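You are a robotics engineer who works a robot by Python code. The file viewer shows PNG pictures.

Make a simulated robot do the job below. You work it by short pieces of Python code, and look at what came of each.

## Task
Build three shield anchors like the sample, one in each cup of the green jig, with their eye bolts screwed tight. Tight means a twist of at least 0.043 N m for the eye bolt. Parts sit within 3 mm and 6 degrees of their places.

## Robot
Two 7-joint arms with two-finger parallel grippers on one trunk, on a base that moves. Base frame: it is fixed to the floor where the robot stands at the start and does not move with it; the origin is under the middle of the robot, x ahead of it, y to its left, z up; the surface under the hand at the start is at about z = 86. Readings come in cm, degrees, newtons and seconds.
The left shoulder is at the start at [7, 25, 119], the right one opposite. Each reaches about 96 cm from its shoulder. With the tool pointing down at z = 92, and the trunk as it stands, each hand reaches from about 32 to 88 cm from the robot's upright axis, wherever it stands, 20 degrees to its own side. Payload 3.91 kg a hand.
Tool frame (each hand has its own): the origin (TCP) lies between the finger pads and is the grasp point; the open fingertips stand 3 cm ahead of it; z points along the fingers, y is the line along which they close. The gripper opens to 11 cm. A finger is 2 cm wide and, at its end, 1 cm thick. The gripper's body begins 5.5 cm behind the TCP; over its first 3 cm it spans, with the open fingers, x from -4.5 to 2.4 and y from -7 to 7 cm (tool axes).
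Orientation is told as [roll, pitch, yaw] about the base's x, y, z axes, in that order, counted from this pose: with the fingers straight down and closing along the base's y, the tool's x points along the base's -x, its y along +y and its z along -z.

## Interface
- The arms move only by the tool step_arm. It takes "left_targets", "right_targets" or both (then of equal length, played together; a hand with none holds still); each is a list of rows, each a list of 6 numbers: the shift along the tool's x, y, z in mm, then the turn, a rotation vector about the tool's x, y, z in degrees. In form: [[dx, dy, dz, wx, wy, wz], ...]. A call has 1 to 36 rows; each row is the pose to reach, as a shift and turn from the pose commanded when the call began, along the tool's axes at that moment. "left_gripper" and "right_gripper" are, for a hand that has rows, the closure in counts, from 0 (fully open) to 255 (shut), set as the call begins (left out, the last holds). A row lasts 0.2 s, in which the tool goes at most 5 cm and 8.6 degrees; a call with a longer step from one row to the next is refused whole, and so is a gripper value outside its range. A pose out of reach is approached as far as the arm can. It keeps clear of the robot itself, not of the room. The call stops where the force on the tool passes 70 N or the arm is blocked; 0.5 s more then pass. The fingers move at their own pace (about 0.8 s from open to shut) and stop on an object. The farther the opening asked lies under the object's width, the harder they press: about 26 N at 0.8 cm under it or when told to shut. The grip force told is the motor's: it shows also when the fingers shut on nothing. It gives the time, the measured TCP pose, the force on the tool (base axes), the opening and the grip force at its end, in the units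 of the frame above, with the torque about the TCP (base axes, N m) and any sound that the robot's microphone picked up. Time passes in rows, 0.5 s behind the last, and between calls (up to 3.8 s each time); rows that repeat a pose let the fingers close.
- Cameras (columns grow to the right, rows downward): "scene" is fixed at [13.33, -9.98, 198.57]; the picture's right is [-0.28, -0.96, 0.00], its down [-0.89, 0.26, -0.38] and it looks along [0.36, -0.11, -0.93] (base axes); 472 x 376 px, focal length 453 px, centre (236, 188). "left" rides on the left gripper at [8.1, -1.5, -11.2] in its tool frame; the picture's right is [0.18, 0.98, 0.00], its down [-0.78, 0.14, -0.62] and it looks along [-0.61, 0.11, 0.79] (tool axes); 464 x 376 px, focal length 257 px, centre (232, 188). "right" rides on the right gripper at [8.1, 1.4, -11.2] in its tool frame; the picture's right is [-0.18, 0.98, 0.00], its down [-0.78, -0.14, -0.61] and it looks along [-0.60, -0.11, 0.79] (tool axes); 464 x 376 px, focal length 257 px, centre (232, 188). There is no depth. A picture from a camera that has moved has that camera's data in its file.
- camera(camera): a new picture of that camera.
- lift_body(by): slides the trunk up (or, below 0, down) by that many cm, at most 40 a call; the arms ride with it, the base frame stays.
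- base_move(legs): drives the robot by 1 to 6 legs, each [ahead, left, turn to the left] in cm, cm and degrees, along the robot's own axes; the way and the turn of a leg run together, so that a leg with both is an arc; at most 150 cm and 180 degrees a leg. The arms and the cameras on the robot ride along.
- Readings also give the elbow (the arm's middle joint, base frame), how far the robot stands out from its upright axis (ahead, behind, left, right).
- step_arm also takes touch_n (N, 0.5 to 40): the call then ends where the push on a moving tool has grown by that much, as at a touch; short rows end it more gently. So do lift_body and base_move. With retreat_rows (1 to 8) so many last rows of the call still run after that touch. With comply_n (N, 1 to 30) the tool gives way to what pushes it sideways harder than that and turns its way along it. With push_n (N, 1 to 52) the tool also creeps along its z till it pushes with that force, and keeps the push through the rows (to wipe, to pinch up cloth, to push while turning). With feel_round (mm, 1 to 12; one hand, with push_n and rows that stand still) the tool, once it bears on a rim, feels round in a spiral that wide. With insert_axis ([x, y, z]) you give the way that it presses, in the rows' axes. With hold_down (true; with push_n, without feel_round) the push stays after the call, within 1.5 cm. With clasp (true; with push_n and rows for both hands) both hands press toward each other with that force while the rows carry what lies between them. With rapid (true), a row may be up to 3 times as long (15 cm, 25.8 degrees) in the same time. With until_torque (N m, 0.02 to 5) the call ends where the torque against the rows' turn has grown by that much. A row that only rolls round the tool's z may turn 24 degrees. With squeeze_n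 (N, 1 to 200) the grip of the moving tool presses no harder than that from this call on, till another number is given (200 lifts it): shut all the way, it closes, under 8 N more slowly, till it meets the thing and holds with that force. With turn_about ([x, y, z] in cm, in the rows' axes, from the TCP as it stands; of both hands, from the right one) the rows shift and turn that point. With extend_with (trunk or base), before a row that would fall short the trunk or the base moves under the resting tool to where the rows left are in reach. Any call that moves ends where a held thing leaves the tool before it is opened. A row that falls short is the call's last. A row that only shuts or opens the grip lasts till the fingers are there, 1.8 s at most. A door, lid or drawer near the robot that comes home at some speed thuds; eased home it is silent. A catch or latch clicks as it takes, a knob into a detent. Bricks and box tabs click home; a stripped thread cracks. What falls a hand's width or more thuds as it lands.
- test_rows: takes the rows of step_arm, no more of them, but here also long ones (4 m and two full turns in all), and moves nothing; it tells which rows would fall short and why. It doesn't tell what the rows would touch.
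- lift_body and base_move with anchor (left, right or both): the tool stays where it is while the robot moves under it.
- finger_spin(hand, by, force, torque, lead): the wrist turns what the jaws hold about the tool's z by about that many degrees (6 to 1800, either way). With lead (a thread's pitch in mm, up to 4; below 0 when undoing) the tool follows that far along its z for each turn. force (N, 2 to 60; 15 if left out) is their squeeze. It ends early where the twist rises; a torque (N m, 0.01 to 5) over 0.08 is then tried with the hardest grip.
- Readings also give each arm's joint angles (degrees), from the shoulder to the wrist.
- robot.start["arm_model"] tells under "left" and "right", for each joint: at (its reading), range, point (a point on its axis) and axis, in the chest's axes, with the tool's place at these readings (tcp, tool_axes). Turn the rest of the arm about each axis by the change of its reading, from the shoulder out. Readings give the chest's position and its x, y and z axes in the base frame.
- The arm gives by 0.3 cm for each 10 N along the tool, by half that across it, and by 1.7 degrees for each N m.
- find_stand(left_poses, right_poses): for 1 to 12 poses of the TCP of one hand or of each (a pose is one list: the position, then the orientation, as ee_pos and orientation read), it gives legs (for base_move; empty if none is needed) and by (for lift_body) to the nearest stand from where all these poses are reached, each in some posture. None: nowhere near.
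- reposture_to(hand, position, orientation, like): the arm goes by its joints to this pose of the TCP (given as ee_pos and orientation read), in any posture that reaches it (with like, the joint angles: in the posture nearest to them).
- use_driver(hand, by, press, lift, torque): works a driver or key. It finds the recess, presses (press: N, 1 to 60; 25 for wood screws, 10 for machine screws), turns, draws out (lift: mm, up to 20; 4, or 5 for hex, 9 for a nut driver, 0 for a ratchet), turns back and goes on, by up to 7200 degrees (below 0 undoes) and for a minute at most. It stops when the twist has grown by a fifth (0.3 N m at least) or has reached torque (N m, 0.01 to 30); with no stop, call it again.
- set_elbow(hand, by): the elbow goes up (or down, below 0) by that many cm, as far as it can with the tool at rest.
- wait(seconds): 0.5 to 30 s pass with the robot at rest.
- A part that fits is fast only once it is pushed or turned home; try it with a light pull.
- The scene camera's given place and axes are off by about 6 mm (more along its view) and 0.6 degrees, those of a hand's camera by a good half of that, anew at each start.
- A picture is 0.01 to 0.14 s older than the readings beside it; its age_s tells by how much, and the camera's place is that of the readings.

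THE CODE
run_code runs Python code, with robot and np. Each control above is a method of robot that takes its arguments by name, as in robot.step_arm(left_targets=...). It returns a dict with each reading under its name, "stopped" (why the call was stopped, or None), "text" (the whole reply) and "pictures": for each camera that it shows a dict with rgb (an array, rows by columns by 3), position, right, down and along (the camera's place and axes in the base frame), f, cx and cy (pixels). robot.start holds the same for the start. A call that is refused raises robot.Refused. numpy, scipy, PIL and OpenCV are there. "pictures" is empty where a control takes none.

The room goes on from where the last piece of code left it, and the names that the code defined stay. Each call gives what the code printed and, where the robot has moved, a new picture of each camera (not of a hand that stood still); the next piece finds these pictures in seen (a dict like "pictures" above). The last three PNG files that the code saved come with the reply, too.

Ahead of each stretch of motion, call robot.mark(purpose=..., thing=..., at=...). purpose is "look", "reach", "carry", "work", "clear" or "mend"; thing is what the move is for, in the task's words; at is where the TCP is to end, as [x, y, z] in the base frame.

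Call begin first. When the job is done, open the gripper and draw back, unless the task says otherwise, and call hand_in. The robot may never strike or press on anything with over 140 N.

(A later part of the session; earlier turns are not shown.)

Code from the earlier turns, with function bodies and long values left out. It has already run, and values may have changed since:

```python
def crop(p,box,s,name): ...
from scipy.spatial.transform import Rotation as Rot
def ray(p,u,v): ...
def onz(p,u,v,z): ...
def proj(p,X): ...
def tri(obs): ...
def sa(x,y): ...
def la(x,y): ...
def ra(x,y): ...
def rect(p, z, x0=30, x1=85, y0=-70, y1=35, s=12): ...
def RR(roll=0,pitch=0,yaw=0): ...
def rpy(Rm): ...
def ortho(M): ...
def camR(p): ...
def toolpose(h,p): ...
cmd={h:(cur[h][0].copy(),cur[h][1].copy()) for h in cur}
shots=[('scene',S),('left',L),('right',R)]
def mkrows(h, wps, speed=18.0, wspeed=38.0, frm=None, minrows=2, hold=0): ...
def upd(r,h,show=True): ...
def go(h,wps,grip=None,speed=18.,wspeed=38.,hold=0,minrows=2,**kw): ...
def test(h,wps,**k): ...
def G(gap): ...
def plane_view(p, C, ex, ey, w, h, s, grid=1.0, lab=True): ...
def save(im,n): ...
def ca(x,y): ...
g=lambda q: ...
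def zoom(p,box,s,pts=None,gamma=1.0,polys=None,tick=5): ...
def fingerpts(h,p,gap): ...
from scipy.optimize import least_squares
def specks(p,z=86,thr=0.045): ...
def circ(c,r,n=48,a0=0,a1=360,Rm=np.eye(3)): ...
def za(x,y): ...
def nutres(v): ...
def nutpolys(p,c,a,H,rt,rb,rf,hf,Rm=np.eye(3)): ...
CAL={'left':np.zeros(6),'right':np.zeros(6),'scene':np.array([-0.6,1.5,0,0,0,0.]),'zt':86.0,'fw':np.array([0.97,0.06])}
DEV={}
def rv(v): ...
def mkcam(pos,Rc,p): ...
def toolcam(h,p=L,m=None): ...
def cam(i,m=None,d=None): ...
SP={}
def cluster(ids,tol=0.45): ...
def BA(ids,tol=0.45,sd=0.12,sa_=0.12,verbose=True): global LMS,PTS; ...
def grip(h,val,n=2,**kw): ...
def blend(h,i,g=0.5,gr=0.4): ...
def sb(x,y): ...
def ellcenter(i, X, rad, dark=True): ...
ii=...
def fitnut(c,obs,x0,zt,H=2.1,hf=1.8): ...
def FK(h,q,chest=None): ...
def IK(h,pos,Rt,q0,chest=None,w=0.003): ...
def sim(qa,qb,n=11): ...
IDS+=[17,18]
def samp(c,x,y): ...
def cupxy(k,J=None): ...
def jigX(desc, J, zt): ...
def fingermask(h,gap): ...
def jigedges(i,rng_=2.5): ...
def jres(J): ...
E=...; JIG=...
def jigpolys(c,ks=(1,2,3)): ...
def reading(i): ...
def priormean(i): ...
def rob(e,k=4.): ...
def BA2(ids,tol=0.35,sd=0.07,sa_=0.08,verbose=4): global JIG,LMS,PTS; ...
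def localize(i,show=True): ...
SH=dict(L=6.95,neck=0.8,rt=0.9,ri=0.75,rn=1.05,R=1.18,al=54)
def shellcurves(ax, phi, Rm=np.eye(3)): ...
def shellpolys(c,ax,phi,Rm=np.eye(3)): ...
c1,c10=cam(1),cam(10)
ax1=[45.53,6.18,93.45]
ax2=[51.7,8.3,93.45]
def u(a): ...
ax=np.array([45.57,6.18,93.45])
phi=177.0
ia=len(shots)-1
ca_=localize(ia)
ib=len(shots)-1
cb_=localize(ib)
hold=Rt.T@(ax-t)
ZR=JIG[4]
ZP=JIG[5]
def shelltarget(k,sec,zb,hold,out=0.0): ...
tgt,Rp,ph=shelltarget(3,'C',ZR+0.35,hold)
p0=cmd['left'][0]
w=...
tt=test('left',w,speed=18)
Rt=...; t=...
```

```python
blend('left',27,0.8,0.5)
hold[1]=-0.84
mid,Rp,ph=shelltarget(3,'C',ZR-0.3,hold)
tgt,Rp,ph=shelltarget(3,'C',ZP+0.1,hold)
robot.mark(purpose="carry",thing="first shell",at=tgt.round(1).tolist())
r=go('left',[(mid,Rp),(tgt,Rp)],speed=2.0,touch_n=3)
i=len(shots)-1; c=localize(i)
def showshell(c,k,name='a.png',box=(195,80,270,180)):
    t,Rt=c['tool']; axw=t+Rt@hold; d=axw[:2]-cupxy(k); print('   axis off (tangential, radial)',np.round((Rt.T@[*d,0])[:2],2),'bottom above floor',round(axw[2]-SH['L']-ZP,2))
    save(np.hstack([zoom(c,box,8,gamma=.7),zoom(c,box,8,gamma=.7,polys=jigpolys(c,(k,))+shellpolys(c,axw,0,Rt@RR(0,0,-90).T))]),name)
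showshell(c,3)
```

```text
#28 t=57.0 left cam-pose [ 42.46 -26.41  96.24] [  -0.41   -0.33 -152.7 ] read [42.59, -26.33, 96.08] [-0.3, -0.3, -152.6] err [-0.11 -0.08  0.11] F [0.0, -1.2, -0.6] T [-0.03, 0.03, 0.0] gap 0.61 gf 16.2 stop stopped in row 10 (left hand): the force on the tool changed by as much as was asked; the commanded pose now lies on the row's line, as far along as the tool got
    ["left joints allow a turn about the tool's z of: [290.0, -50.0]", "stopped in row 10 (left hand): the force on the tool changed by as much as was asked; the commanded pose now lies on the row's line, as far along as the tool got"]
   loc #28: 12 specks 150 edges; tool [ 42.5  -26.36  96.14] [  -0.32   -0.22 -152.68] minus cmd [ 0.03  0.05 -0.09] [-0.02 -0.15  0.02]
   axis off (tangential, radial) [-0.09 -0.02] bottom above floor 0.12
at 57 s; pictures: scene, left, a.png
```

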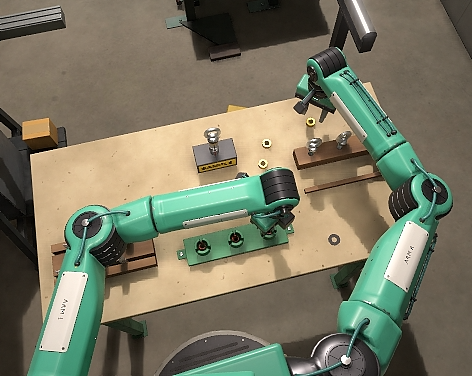

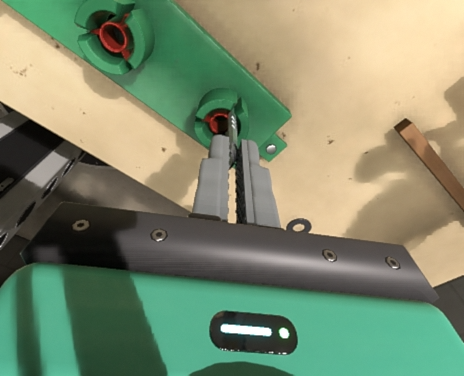

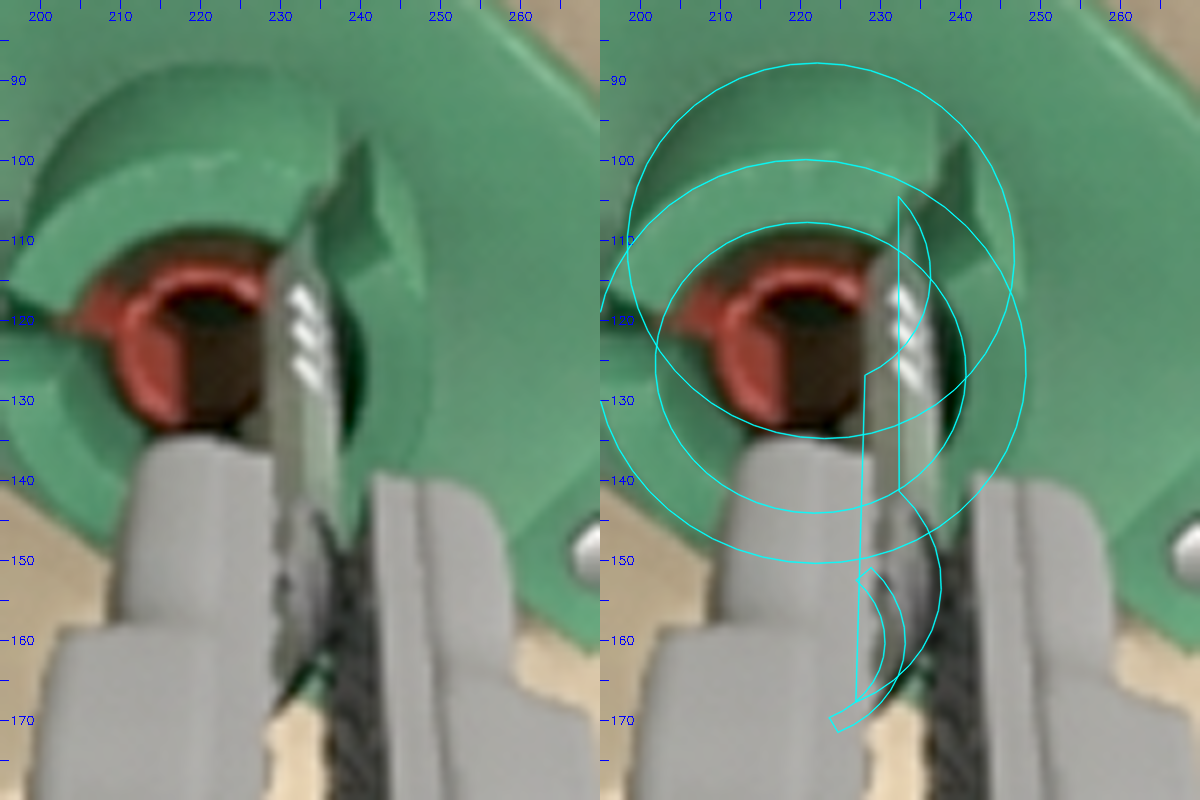

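```python
cmd['left']=(np.array([tgt[0],tgt[1],cam(28)['tool'][0][2]]),Rp); blend('left',28)
robot.mark(purpose="clear",thing="first shell",at=tgt.round(1).tolist())
r=grip('left',G(2.0),n=1); i=len(shots)-1; c=localize(i)
ZTOP=ZP+7.03
def seated(c,k,secs): 
    return sum([shellpolys(c,[*cupxy(k),ZTOP],JIG[2]+{'A':180,'B':60,'C':300}[s_])[:2] for s_ in secs],[])
box=(195,90,270,185)
save(np.hstack([zoom(c,box,9,gamma=.7),zoom(c,box,9,gamma=.7,polys=seated(c,3,'C'))]),'a.png')
c10=cam(10); c25=cam(25)
print(np.round(onz(c25,123.8,180.7,93.45),2))
save(zoom(c25,(115,150,165,215),12,gamma=.9,polys=shellpolys(c25,ax2,177)[:2]),'b.png')
```

```text
#29 t=57.5 left cam-pose [ 42.3  -26.26  96.16] [-6.0000e-02  5.0000e-02 -1.5273e+02] read [42.39, -26.24, 96.1] [0.0, 0.1, -152.6] err [-0.24  0.09  0.02] F [-0.1, -0.4, 0.6] T [-0.01, -0.04, 0.02] gap 1.99 gf 0.1 stop None
   loc #29: 13 specks 156 edges; tool [ 42.41 -26.29  96.13] [  -0.      0.19 -152.68] minus cmd [-0.12  0.05 -0.02] [ 0.01 -0.3   0.14]
[51.28  8.44 93.45]
at 58 s; pictures: scene, left, a.png, b.png
```

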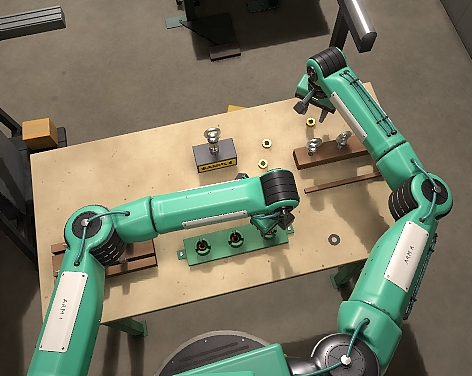

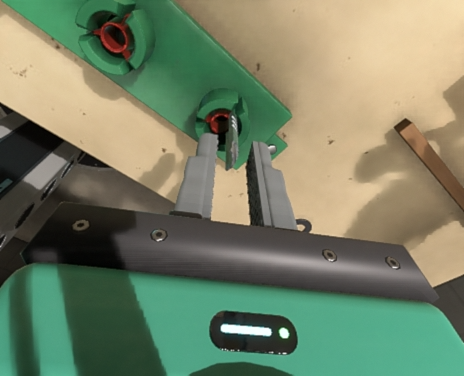

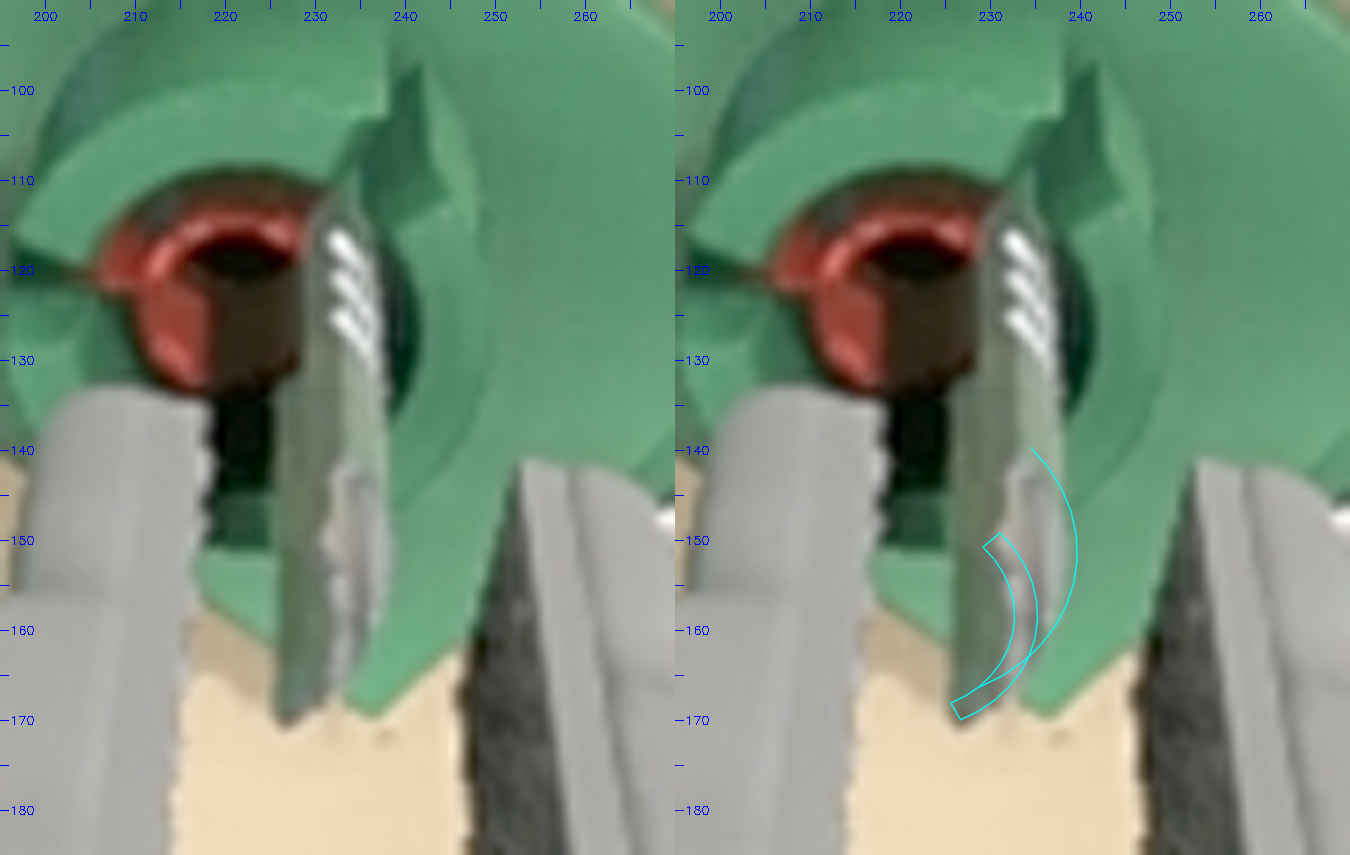

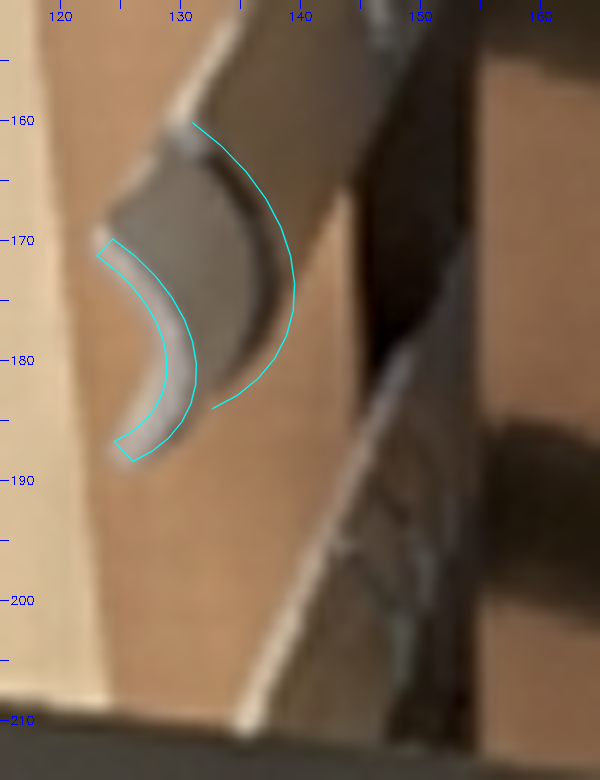

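```python
SH.update(L=7.0,neck=0.75,R=1.15)
ZTOP=ZP+7.03
ey=u(87.05)
RACK=[np.array([45.57,6.18,93.45])+k*4.8*ey for k in range(5)]+[np.array([51.72,8.3,93.45])+k*4.8*ey for k in range(4)]
c1=cam(1)
save(zoom(c1,(290,25,464,135),8,gamma=.9,polys=sum([shellpolys(c1,a,177)[:1] for a in RACK],[]),tick=10),'a.png')
c0=cam(0)
save(zoom(c0,(45,222,160,290),12,gamma=.9,polys=sum([shellpolys(c0,a,177)[:1] for a in RACK],[]),tick=10),'b.png')
```

```text
at 58 s; pictures: a.png, b.png
```

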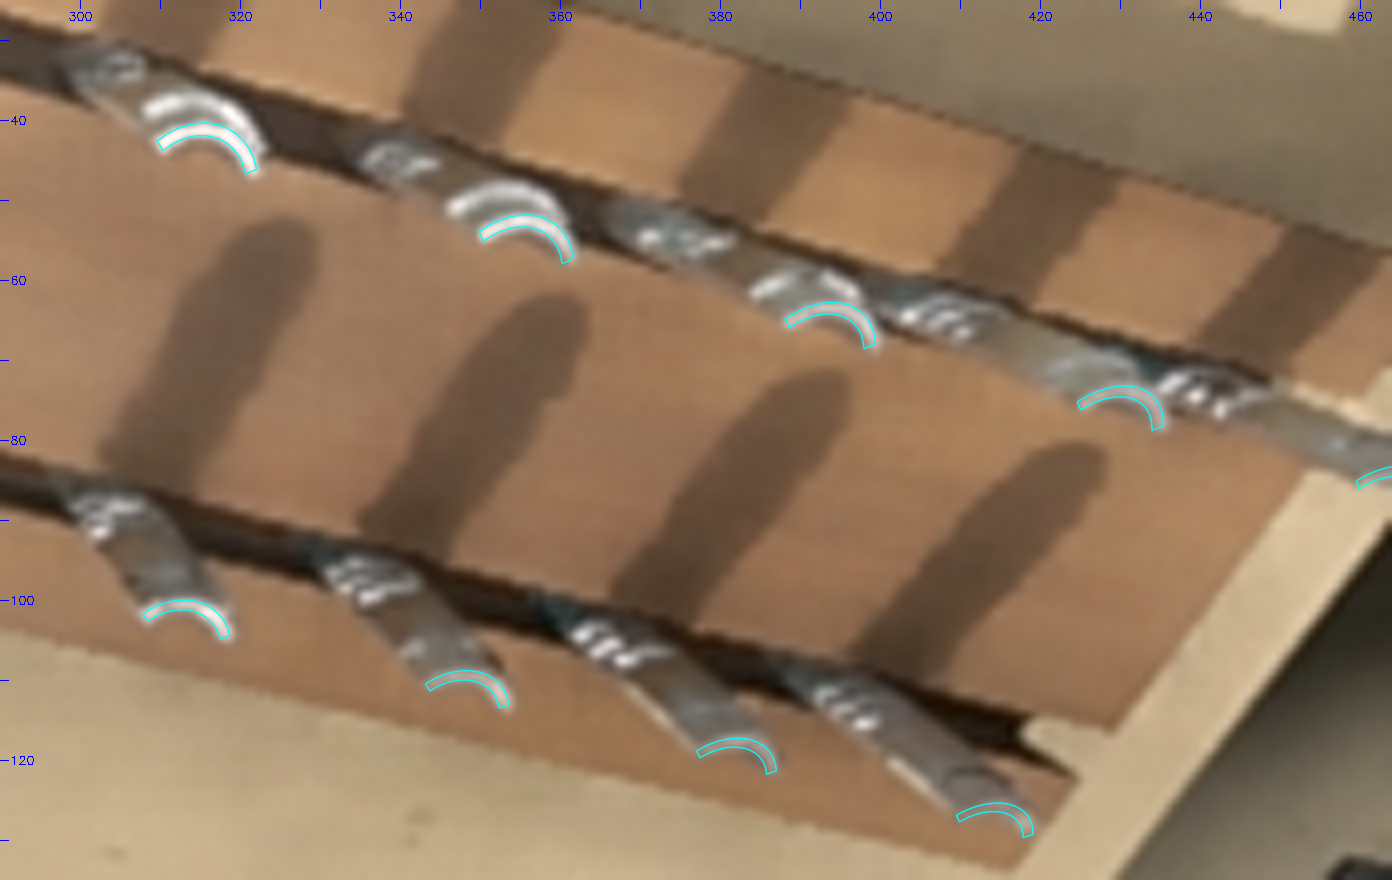

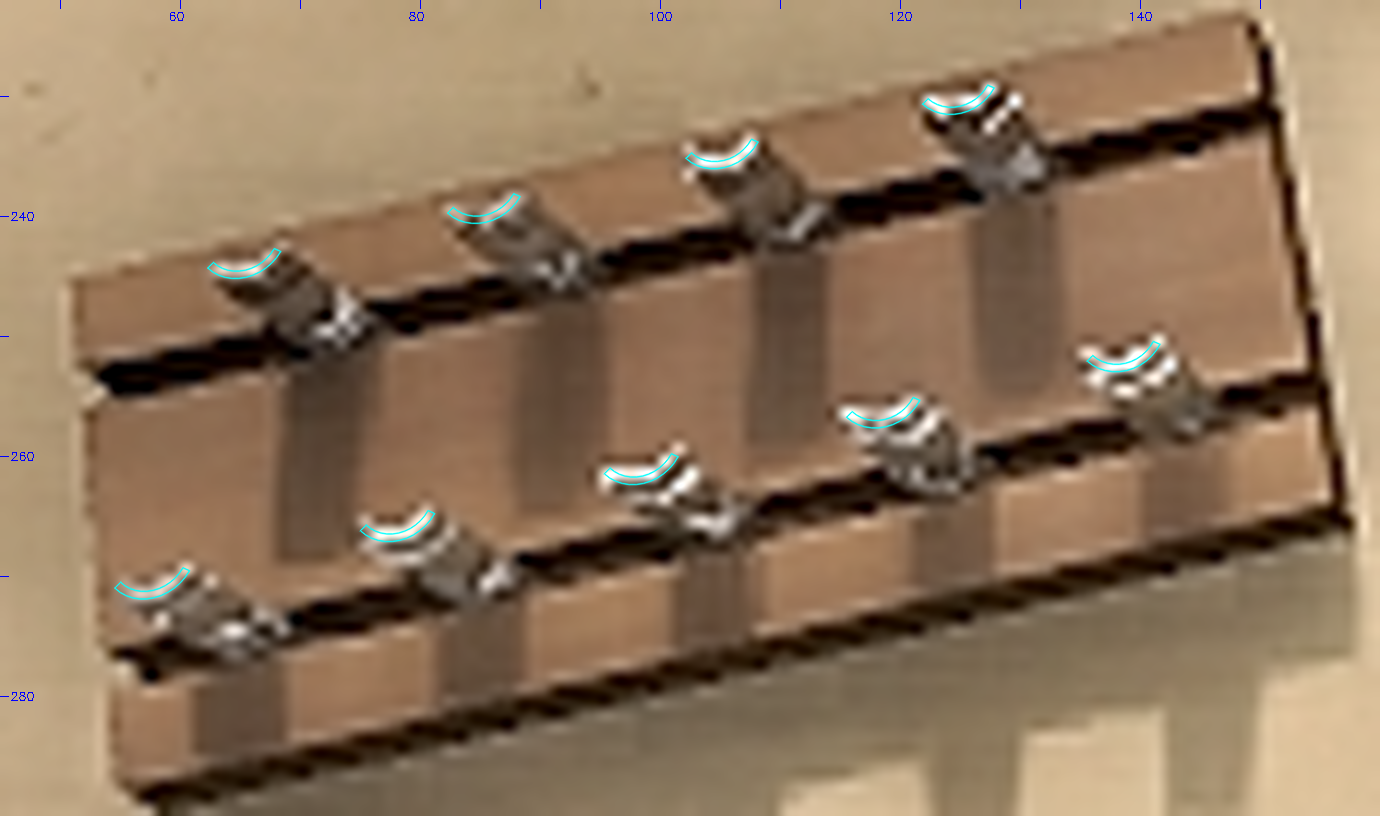

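```python
def yawof(Rm,near):
    y=rpy(Rm)[2]; return y+360*np.round((near-y)/360)
def fetch(n,name):
    global hold,ig
    p0,Rc=cmd['left']; y0=yawof(Rc,87); ax=RACK[n]; tgt=ax+0.8*u(177.05)+[0,0,3-1.1]
    Y=lambda s:RR(0,0,y0+(87.05-y0)*s); d=tgt-p0; d[2]=0; D=np.linalg.norm(d); e=d/D
    at=lambda s,z:np.array([*(p0+e*s)[:2],z])
    w=[(at(0.0,max(98.0,p0[2]+0.9)),Y(0)),(at(3,99.6),Y(0.08)),(at(D/2,100.0),Y(0.52)),(at(D-3,99.3),Y(0.95)),(at(D,97.3),Y(1)),(tgt,Y(1))]
    robot.mark(purpose="reach",thing=name,at=tgt.round(1).tolist())
    r=go('left',w,speed=20,grip=G(2.0),hold=1); ia=len(shots)-1; ca=localize(ia)
    t,Rt=ca['tool']; hold=Rt.T@(ax-t); print('   hold',np.round(hold,2))
    ims=[zoom(ca,(210,95,255,185),10,gamma=.8),zoom(ca,(210,95,255,185),10,gamma=.8,polys=shellpolys(ca,ax,177))]
    ok=not r['stopped'] and np.linalg.norm(r['left_force'])<3 and abs(hold[1]+0.8)<0.25 and abs(hold[0])<0.3 and abs(hold[2]-1.9)<0.22
    if ok:
        r=grip('left',255,n=1,squeeze_n=15); ig=len(shots)-1; cb=localize(ig); blend('left',ig); ims.append(zoom(cb,(210,95,255,185),10,gamma=.8))
        hold[1]=-0.83; ok=0.5<r['left_finger_gap']<0.75
    save(np.hstack(ims),'a.png'); return ok
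ok=fetch(1,"second shell"); print(ok)
```

```text
#30 t=61.8 left cam-pose [44.98 10.96 95.29] [-4.000e-02  5.000e-02  8.718e+01] read [45.05, 10.98, 95.09] [-0.1, 0.2, 87.2] err [-0.04 -0.05 -0.06] F [0.4, -0.1, 0.2] T [-0.02, 0.0, 0.0] gap 1.99 gf 0.1 stop None
    ["left joints allow a turn about the tool's z of: [160.0, -180.0]"]
   loc #30: 5 specks 0 edges; tool [45.02 10.9  95.2 ] [-6.000e-02  1.400e-01  8.715e+01] minus cmd [ 0.01 -0.12 -0.15] [-0.15 -0.05  0.1 ]
   hold [-0.12 -0.79  1.75]
#31 t=63.3 left cam-pose [45.02 10.94 95.31] [ 1.000e-01 -4.000e-02  8.711e+01] read [45.05, 11.03, 95.23] [0.2, 0.0, 87.1] err [ 0.   -0.07 -0.04] F [0.2, 0.3, 0.6] T [-0.03, 0.03, -0.01] gap 0.59 gf 15.7 stop None
   loc #31: 5 specks 0 edges; tool [45.03 10.94 95.2 ] [ 1.700e-01 -1.000e-02  8.713e+01] minus cmd [ 0.01 -0.07 -0.15] [0.02 0.16 0.08]
True
at 63 s; pictures: scene, left, a.png
```

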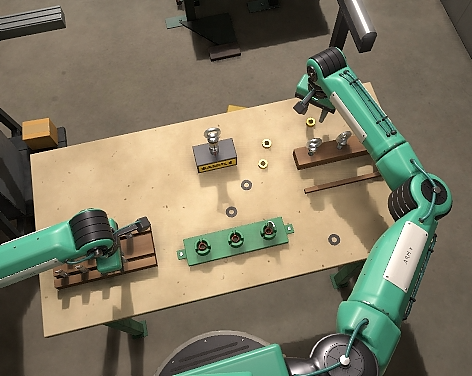

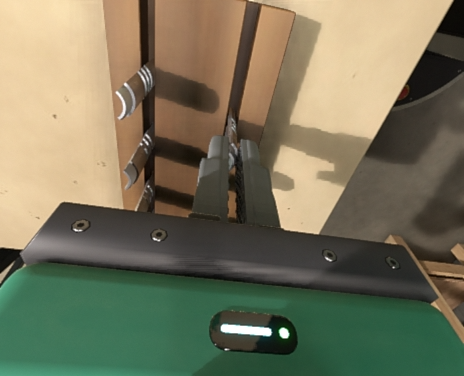

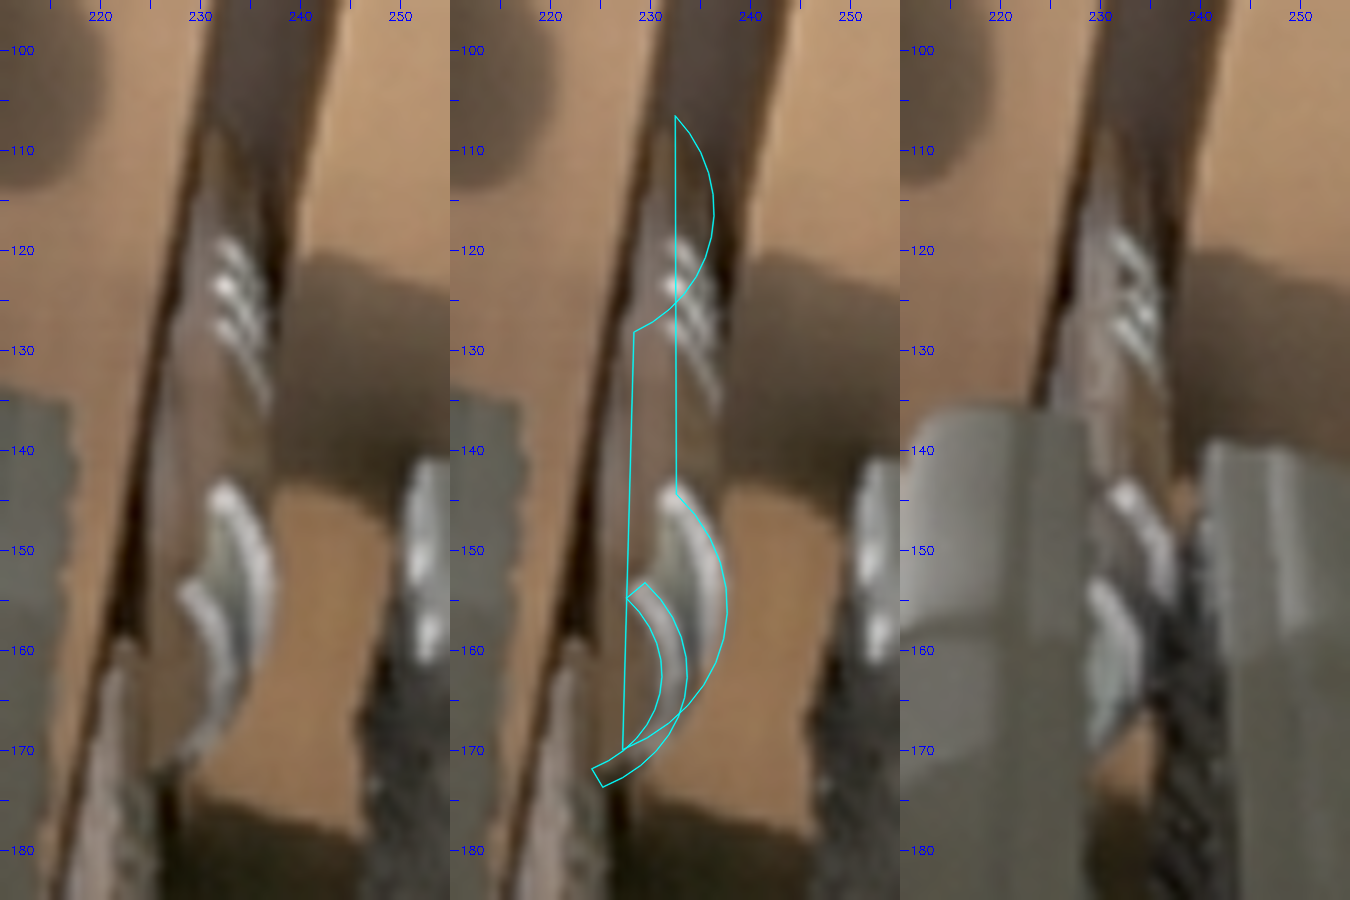

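```python
def carry(k,sec,name,out=0.25):
    global ip
    tgt,Rp,ph=shelltarget(k,sec,ZR+0.45,hold,out); p0,Rc=cmd['left']; y1=ph-90
    Y=lambda s:RR(0,0,87.05+(y1-87.05)*s)
    pre=tgt+{'A':np.array([-1.0,2.2,0]),'B':1.8*u(ph+15),'C':np.array([0,2.2,0])}[sec]+[0,0,1.4]
    d=pre-p0; d[2]=0; D=np.linalg.norm(d); e=d/D; at=lambda s,z:np.array([*(p0+e*s)[:2],z])
    w=[(p0+[0,0,2.9],Y(0)),(at(3.0,100.6),Y(0.1)),(at(D*.55,101.2),Y(0.58)),(pre,Y(0.97)),(tgt,Rp)]
    tt=test('left',w,speed=18)
    if not tt.startswith('every'): print(tt); return False
    robot.mark(purpose="carry",thing=name,at=tgt.round(1).tolist())
    r=go('left',w,speed=18,hold=1); ip=len(shots)-1; c=localize(ip); showshell(c,k,'b.png',box=(195,75,270,180))
    return not r['stopped'] and 0.5<r['left_finger_gap']<0.75
t,Rt=cam(ig)['tool']; hold=Rt.T@(RACK[1]-t); hold[1]=-0.83; print(hold)
ok=carry(3,'A',"second shell")
```

```text
[-0.07053764 -0.83        1.74874564]
#32 t=66.6 left cam-pose [ 41.02 -25.46  99.02] [ 3.000e-02 -5.000e-02  8.699e+01] read [40.98, -25.47, 98.99] [0.1, 0.0, 87.2] err [-0.07  0.15 -0.1 ] F [-0.2, -1.0, -0.2] T [0.02, 0.03, 0.01] gap 0.59 gf 16.0 stop None
    ["left joints allow a turn about the tool's z of: [170.0, -170.0]"]
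   loc #32: 11 specks 95 edges; tool [ 40.96 -25.47  99.03] [9.000e-02 2.000e-02 8.704e+01] minus cmd [-0.13  0.13 -0.09] [-0.02  0.09 -0.04]
   axis off (tangential, radial) [-0.13  0.39] bottom above floor 3.01
at 67 s; pictures: scene, left, b.png
```

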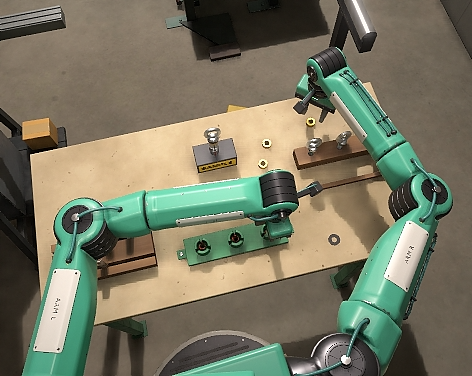

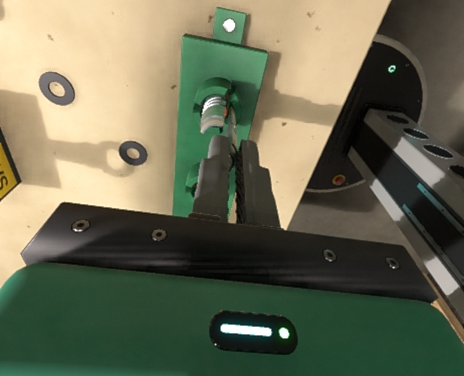

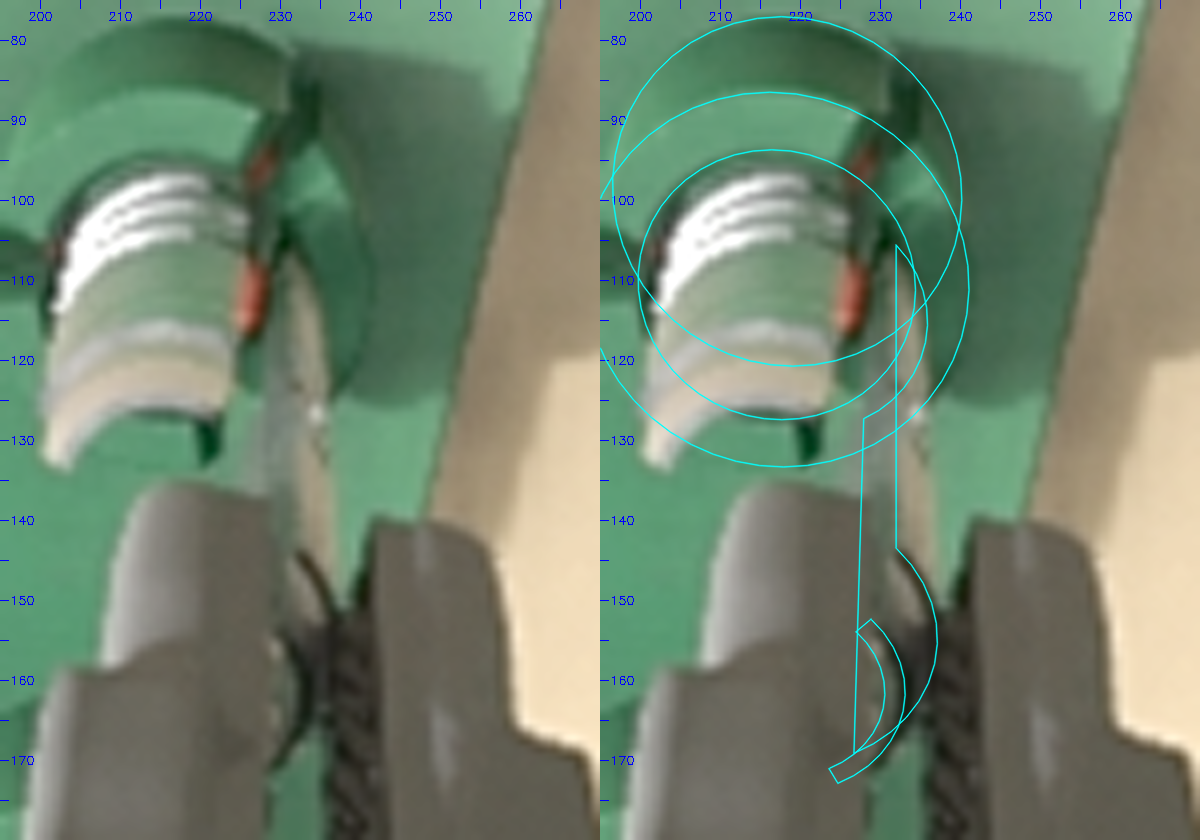

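```python
def insert(k,sec,name,first=False,g=0.55):
    global ii
    blend('left',ip,g,0.4)
    w0,Rp,ph=shelltarget(k,sec,ZR+0.1,hold,0.03); mid,_,_=shelltarget(k,sec,ZR-0.4,hold)
    tgt,_,_=shelltarget(k,sec,ZP+0.15,hold)
    if not first: tgt[2]=ZTOP+3.17
    robot.mark(purpose="carry",thing=name,at=tgt.round(1).tolist())
    r=go('left',([] if first else [(w0,Rp)])+[(mid,Rp),(tgt,Rp)],speed=2.0,touch_n=3)
    ii=len(shots)-1; c=localize(ii); showshell(c,k,'a.png')
    if r['stopped']: cmd['left']=(np.array([tgt[0],tgt[1],c['tool'][0][2]]),Rp)
    return c['tool'][0][2]-tgt[2]<0.2
def release(k,secs,name):
    robot.mark(purpose="clear",thing=name,at=cmd['left'][0].round(1).tolist())
    r=grip('left',G(2.0),n=1); i=len(shots)-1; c=localize(i); blend('left',i,0.4,0.3); box=(195,90,270,180)
    save(np.hstack([zoom(c,box,9,gamma=.7),zoom(c,box,9,gamma=.7,polys=seated(c,k,secs))]),'b.png')
ok=insert(3,'A',"second shell"); print(ok)
```

```text
#33 t=68.2 left cam-pose [ 41.37 -25.73  97.6 ] [-1.000e-01 -5.000e-02  8.703e+01] read [41.29, -25.75, 97.64] [0.0, 0.0, 87.2] err [ 0.03 -0.11  0.14] F [-0.4, 0.5, 0.2] T [0.01, 0.03, -0.06] gap 0.59 gf 15.5 stop None
    ["left joints allow a turn about the tool's z of: [170.0, -170.0]"]
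   loc #33: 14 specks 92 edges; tool [ 41.36 -25.66  97.63] [-3.000e-02 -0.000e+00  8.706e+01] minus cmd [ 0.01 -0.05  0.16] [-0.   -0.03 -0.03]
   axis off (tangential, radial) [ 0.05 -0.02] bottom above floor 1.61
True
at 68 s; pictures: scene, left, a.png
```

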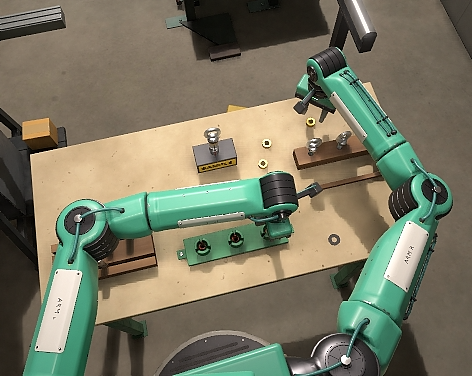

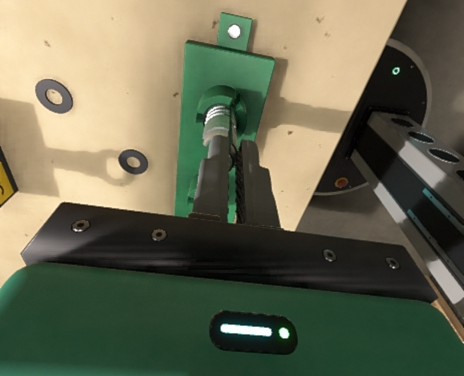

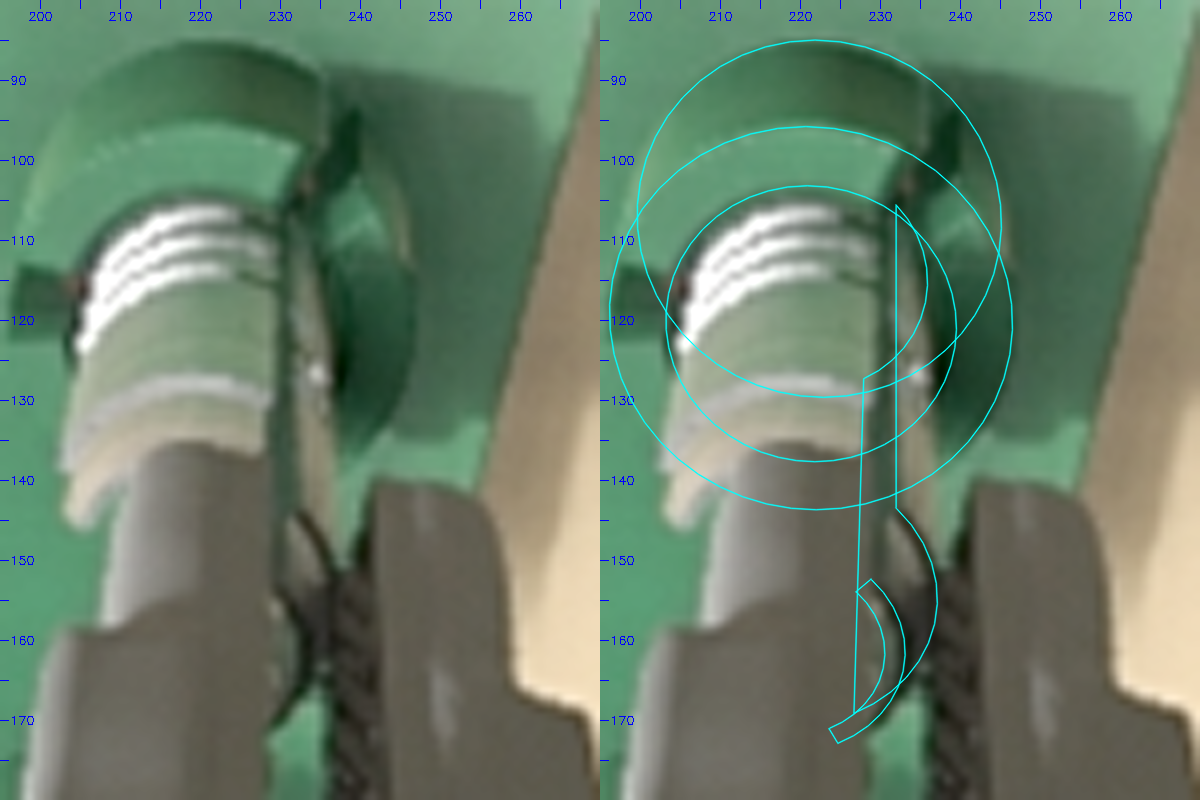

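```python
release(3,'CA',"second shell")
```

```text
#34 t=68.8 left cam-pose [ 41.31 -25.68  97.6 ] [-4.000e-02 -1.100e-01  8.703e+01] read [41.24, -25.59, 97.58] [0.1, -0.1, 87.2] err [-0.03 -0.07  0.14] F [0.3, -0.3, 0.8] T [0.0, -0.01, 0.03] gap 2.0 gf 0.0 stop None
   loc #34: 11 specks 105 edges; tool [ 41.3  -25.64  97.62] [ 3.000e-02 -7.000e-02  8.707e+01] minus cmd [-0.05 -0.02  0.16] [ 0.07  0.02 -0.01]
at 69 s; pictures: scene, left, b.png
```

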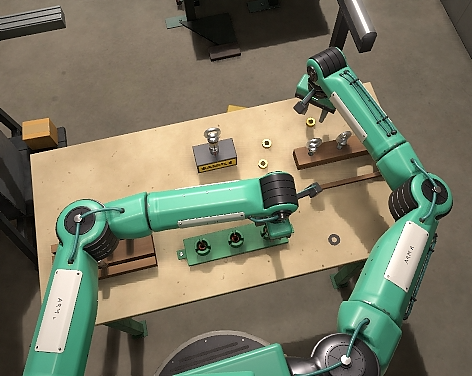

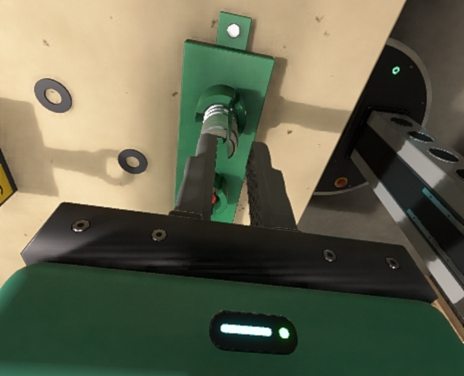

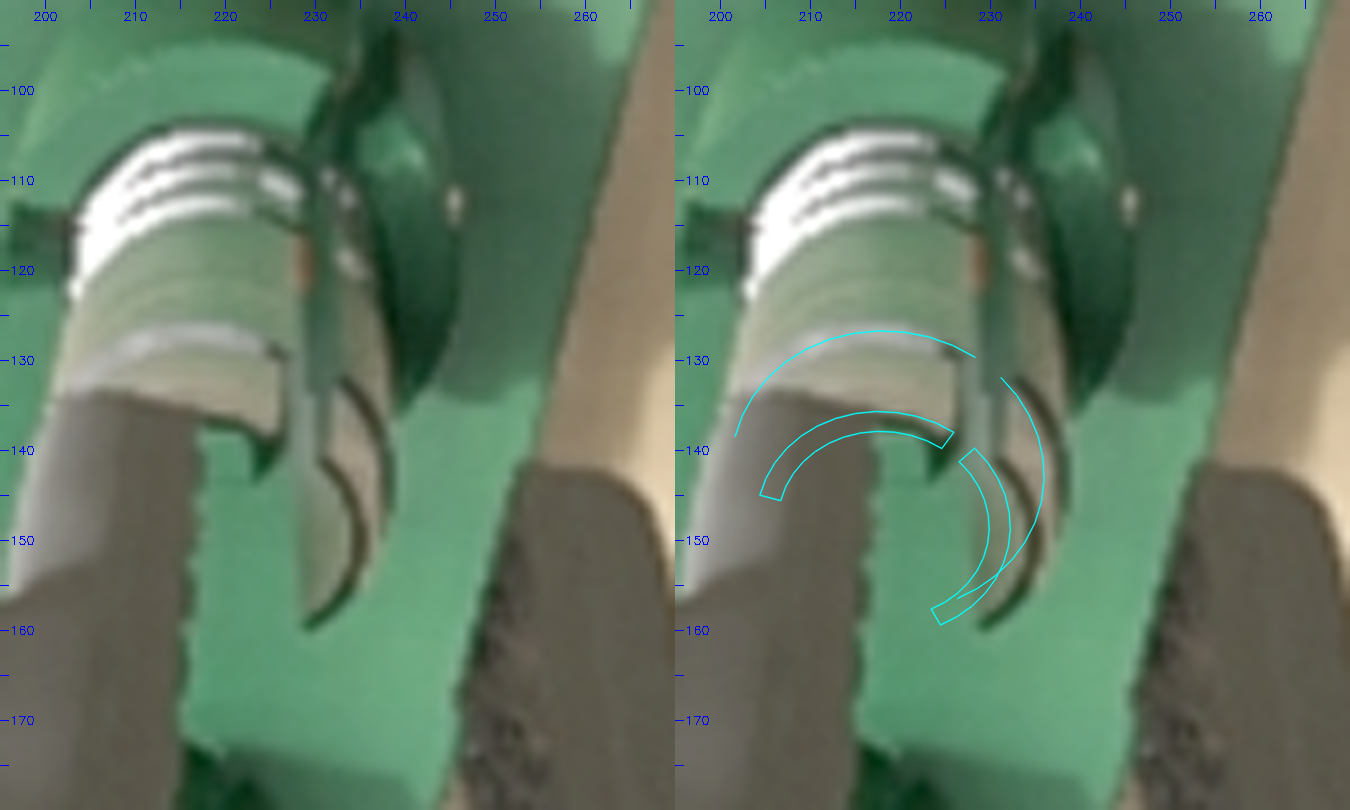

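```python
p=robot.camera(camera='left')['pictures']['left']; c=dict(cam(34)); c['rgb']=p['rgb']; box=(195,90,270,180)
save(np.hstack([zoom(c,box,9,gamma=.7),zoom(c,box,9,gamma=.7,polys=seated(c,3,'CA'))]),'b.png')
for uv in((230.3,140.7),(235,149.5),(229,159.8)): print(np.round(onz(c,*uv,ZTOP)[:2]-cupxy(3),2))
```

```text
[-0.7  -0.66]
[-1.08 -0.07]
[-0.79  0.74]
at 69 s; pictures: b.png
```

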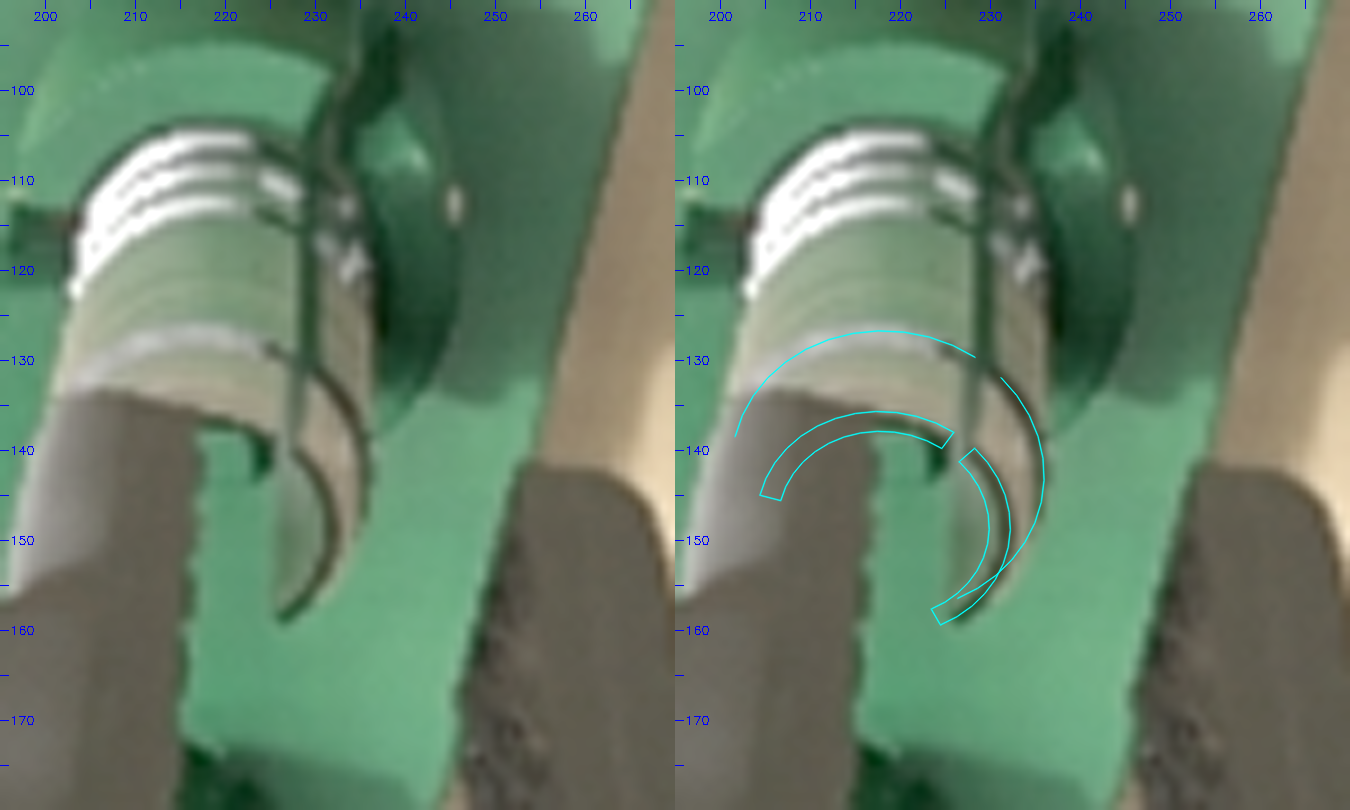

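```python
def sethold(n):
    global hold
    t,Rt=cam(ig)['tool']; t2,Rt2=cam(ig-1)['tool']; hold=0.7*Rt.T@(RACK[n]-t)+0.3*Rt2.T@(RACK[n]-t2); hold[1]=-0.83; print('   hold',np.round(hold,2))
ok=fetch(5,"third shell")
if ok:
    sethold(5); ok=carry(3,'B',"third shell")
print(ok)
```

```text
#35 t=72.0 left cam-pose [50.93  8.41 95.27] [-1.700e-01  2.000e-02  8.706e+01] read [50.91, 8.59, 95.11] [0.0, 0.0, 87.2] err [ 0.01  0.07 -0.08] F [0.3, 0.5, 0.0] T [-0.01, -0.02, 0.01] gap 2.0 gf 0.1 stop None
    ["left joints allow a turn about the tool's z of: [150.0, -190.0]"]
   loc #35: 10 specks 0 edges; tool [50.85  8.44 95.24] [-6.000e-02  3.000e-02  8.709e+01] minus cmd [-0.07  0.1  -0.11] [-0.03 -0.06  0.04]
   hold [ 0.1  -0.88  1.79]
#36 t=73.4 left cam-pose [50.88  8.42 95.31] [-0.23 -0.18 87.05] read [50.93, 8.58, 95.16] [-0.3, -0.1, 87.1] err [-0.05  0.07 -0.04] F [0.0, 0.0, 0.2] T [0.0, 0.0, 0.03] gap 0.59 gf 15.7 stop None
   loc #36: 10 specks 0 edges; tool [50.87  8.43 95.3 ] [-0.26 -0.12 87.07] minus cmd [-0.05  0.09 -0.05] [ 0.11 -0.27  0.02]
   hold [ 0.1  -0.83  1.83]
#37 t=77.6 left cam-pose [ 42.73 -24.82  99.5 ] [ -0.28  -0.11 -32.77] read [42.84, -24.8, 99.23] [-0.3, -0.1, -32.7] err [-0.11 -0.09  0.29] F [0.2, 0.0, 0.3] T [-0.01, 0.01, -0.06] gap 0.59 gf 15.9 stop None
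    ["left joints allow a turn about the tool's z of: [50.0, -290.0]"]
   loc #37: 9 specks 265 edges; tool [ 42.83 -24.86  99.29] [ -0.2   -0.09 -32.8 ] minus cmd [-0.02 -0.13  0.09] [-0.21  0.03  0.12]
   axis off (tangential, radial) [-0.06  0.12] bottom above floor 3.2
True
at 78 s; pictures: scene, left, a.png, b.png
```

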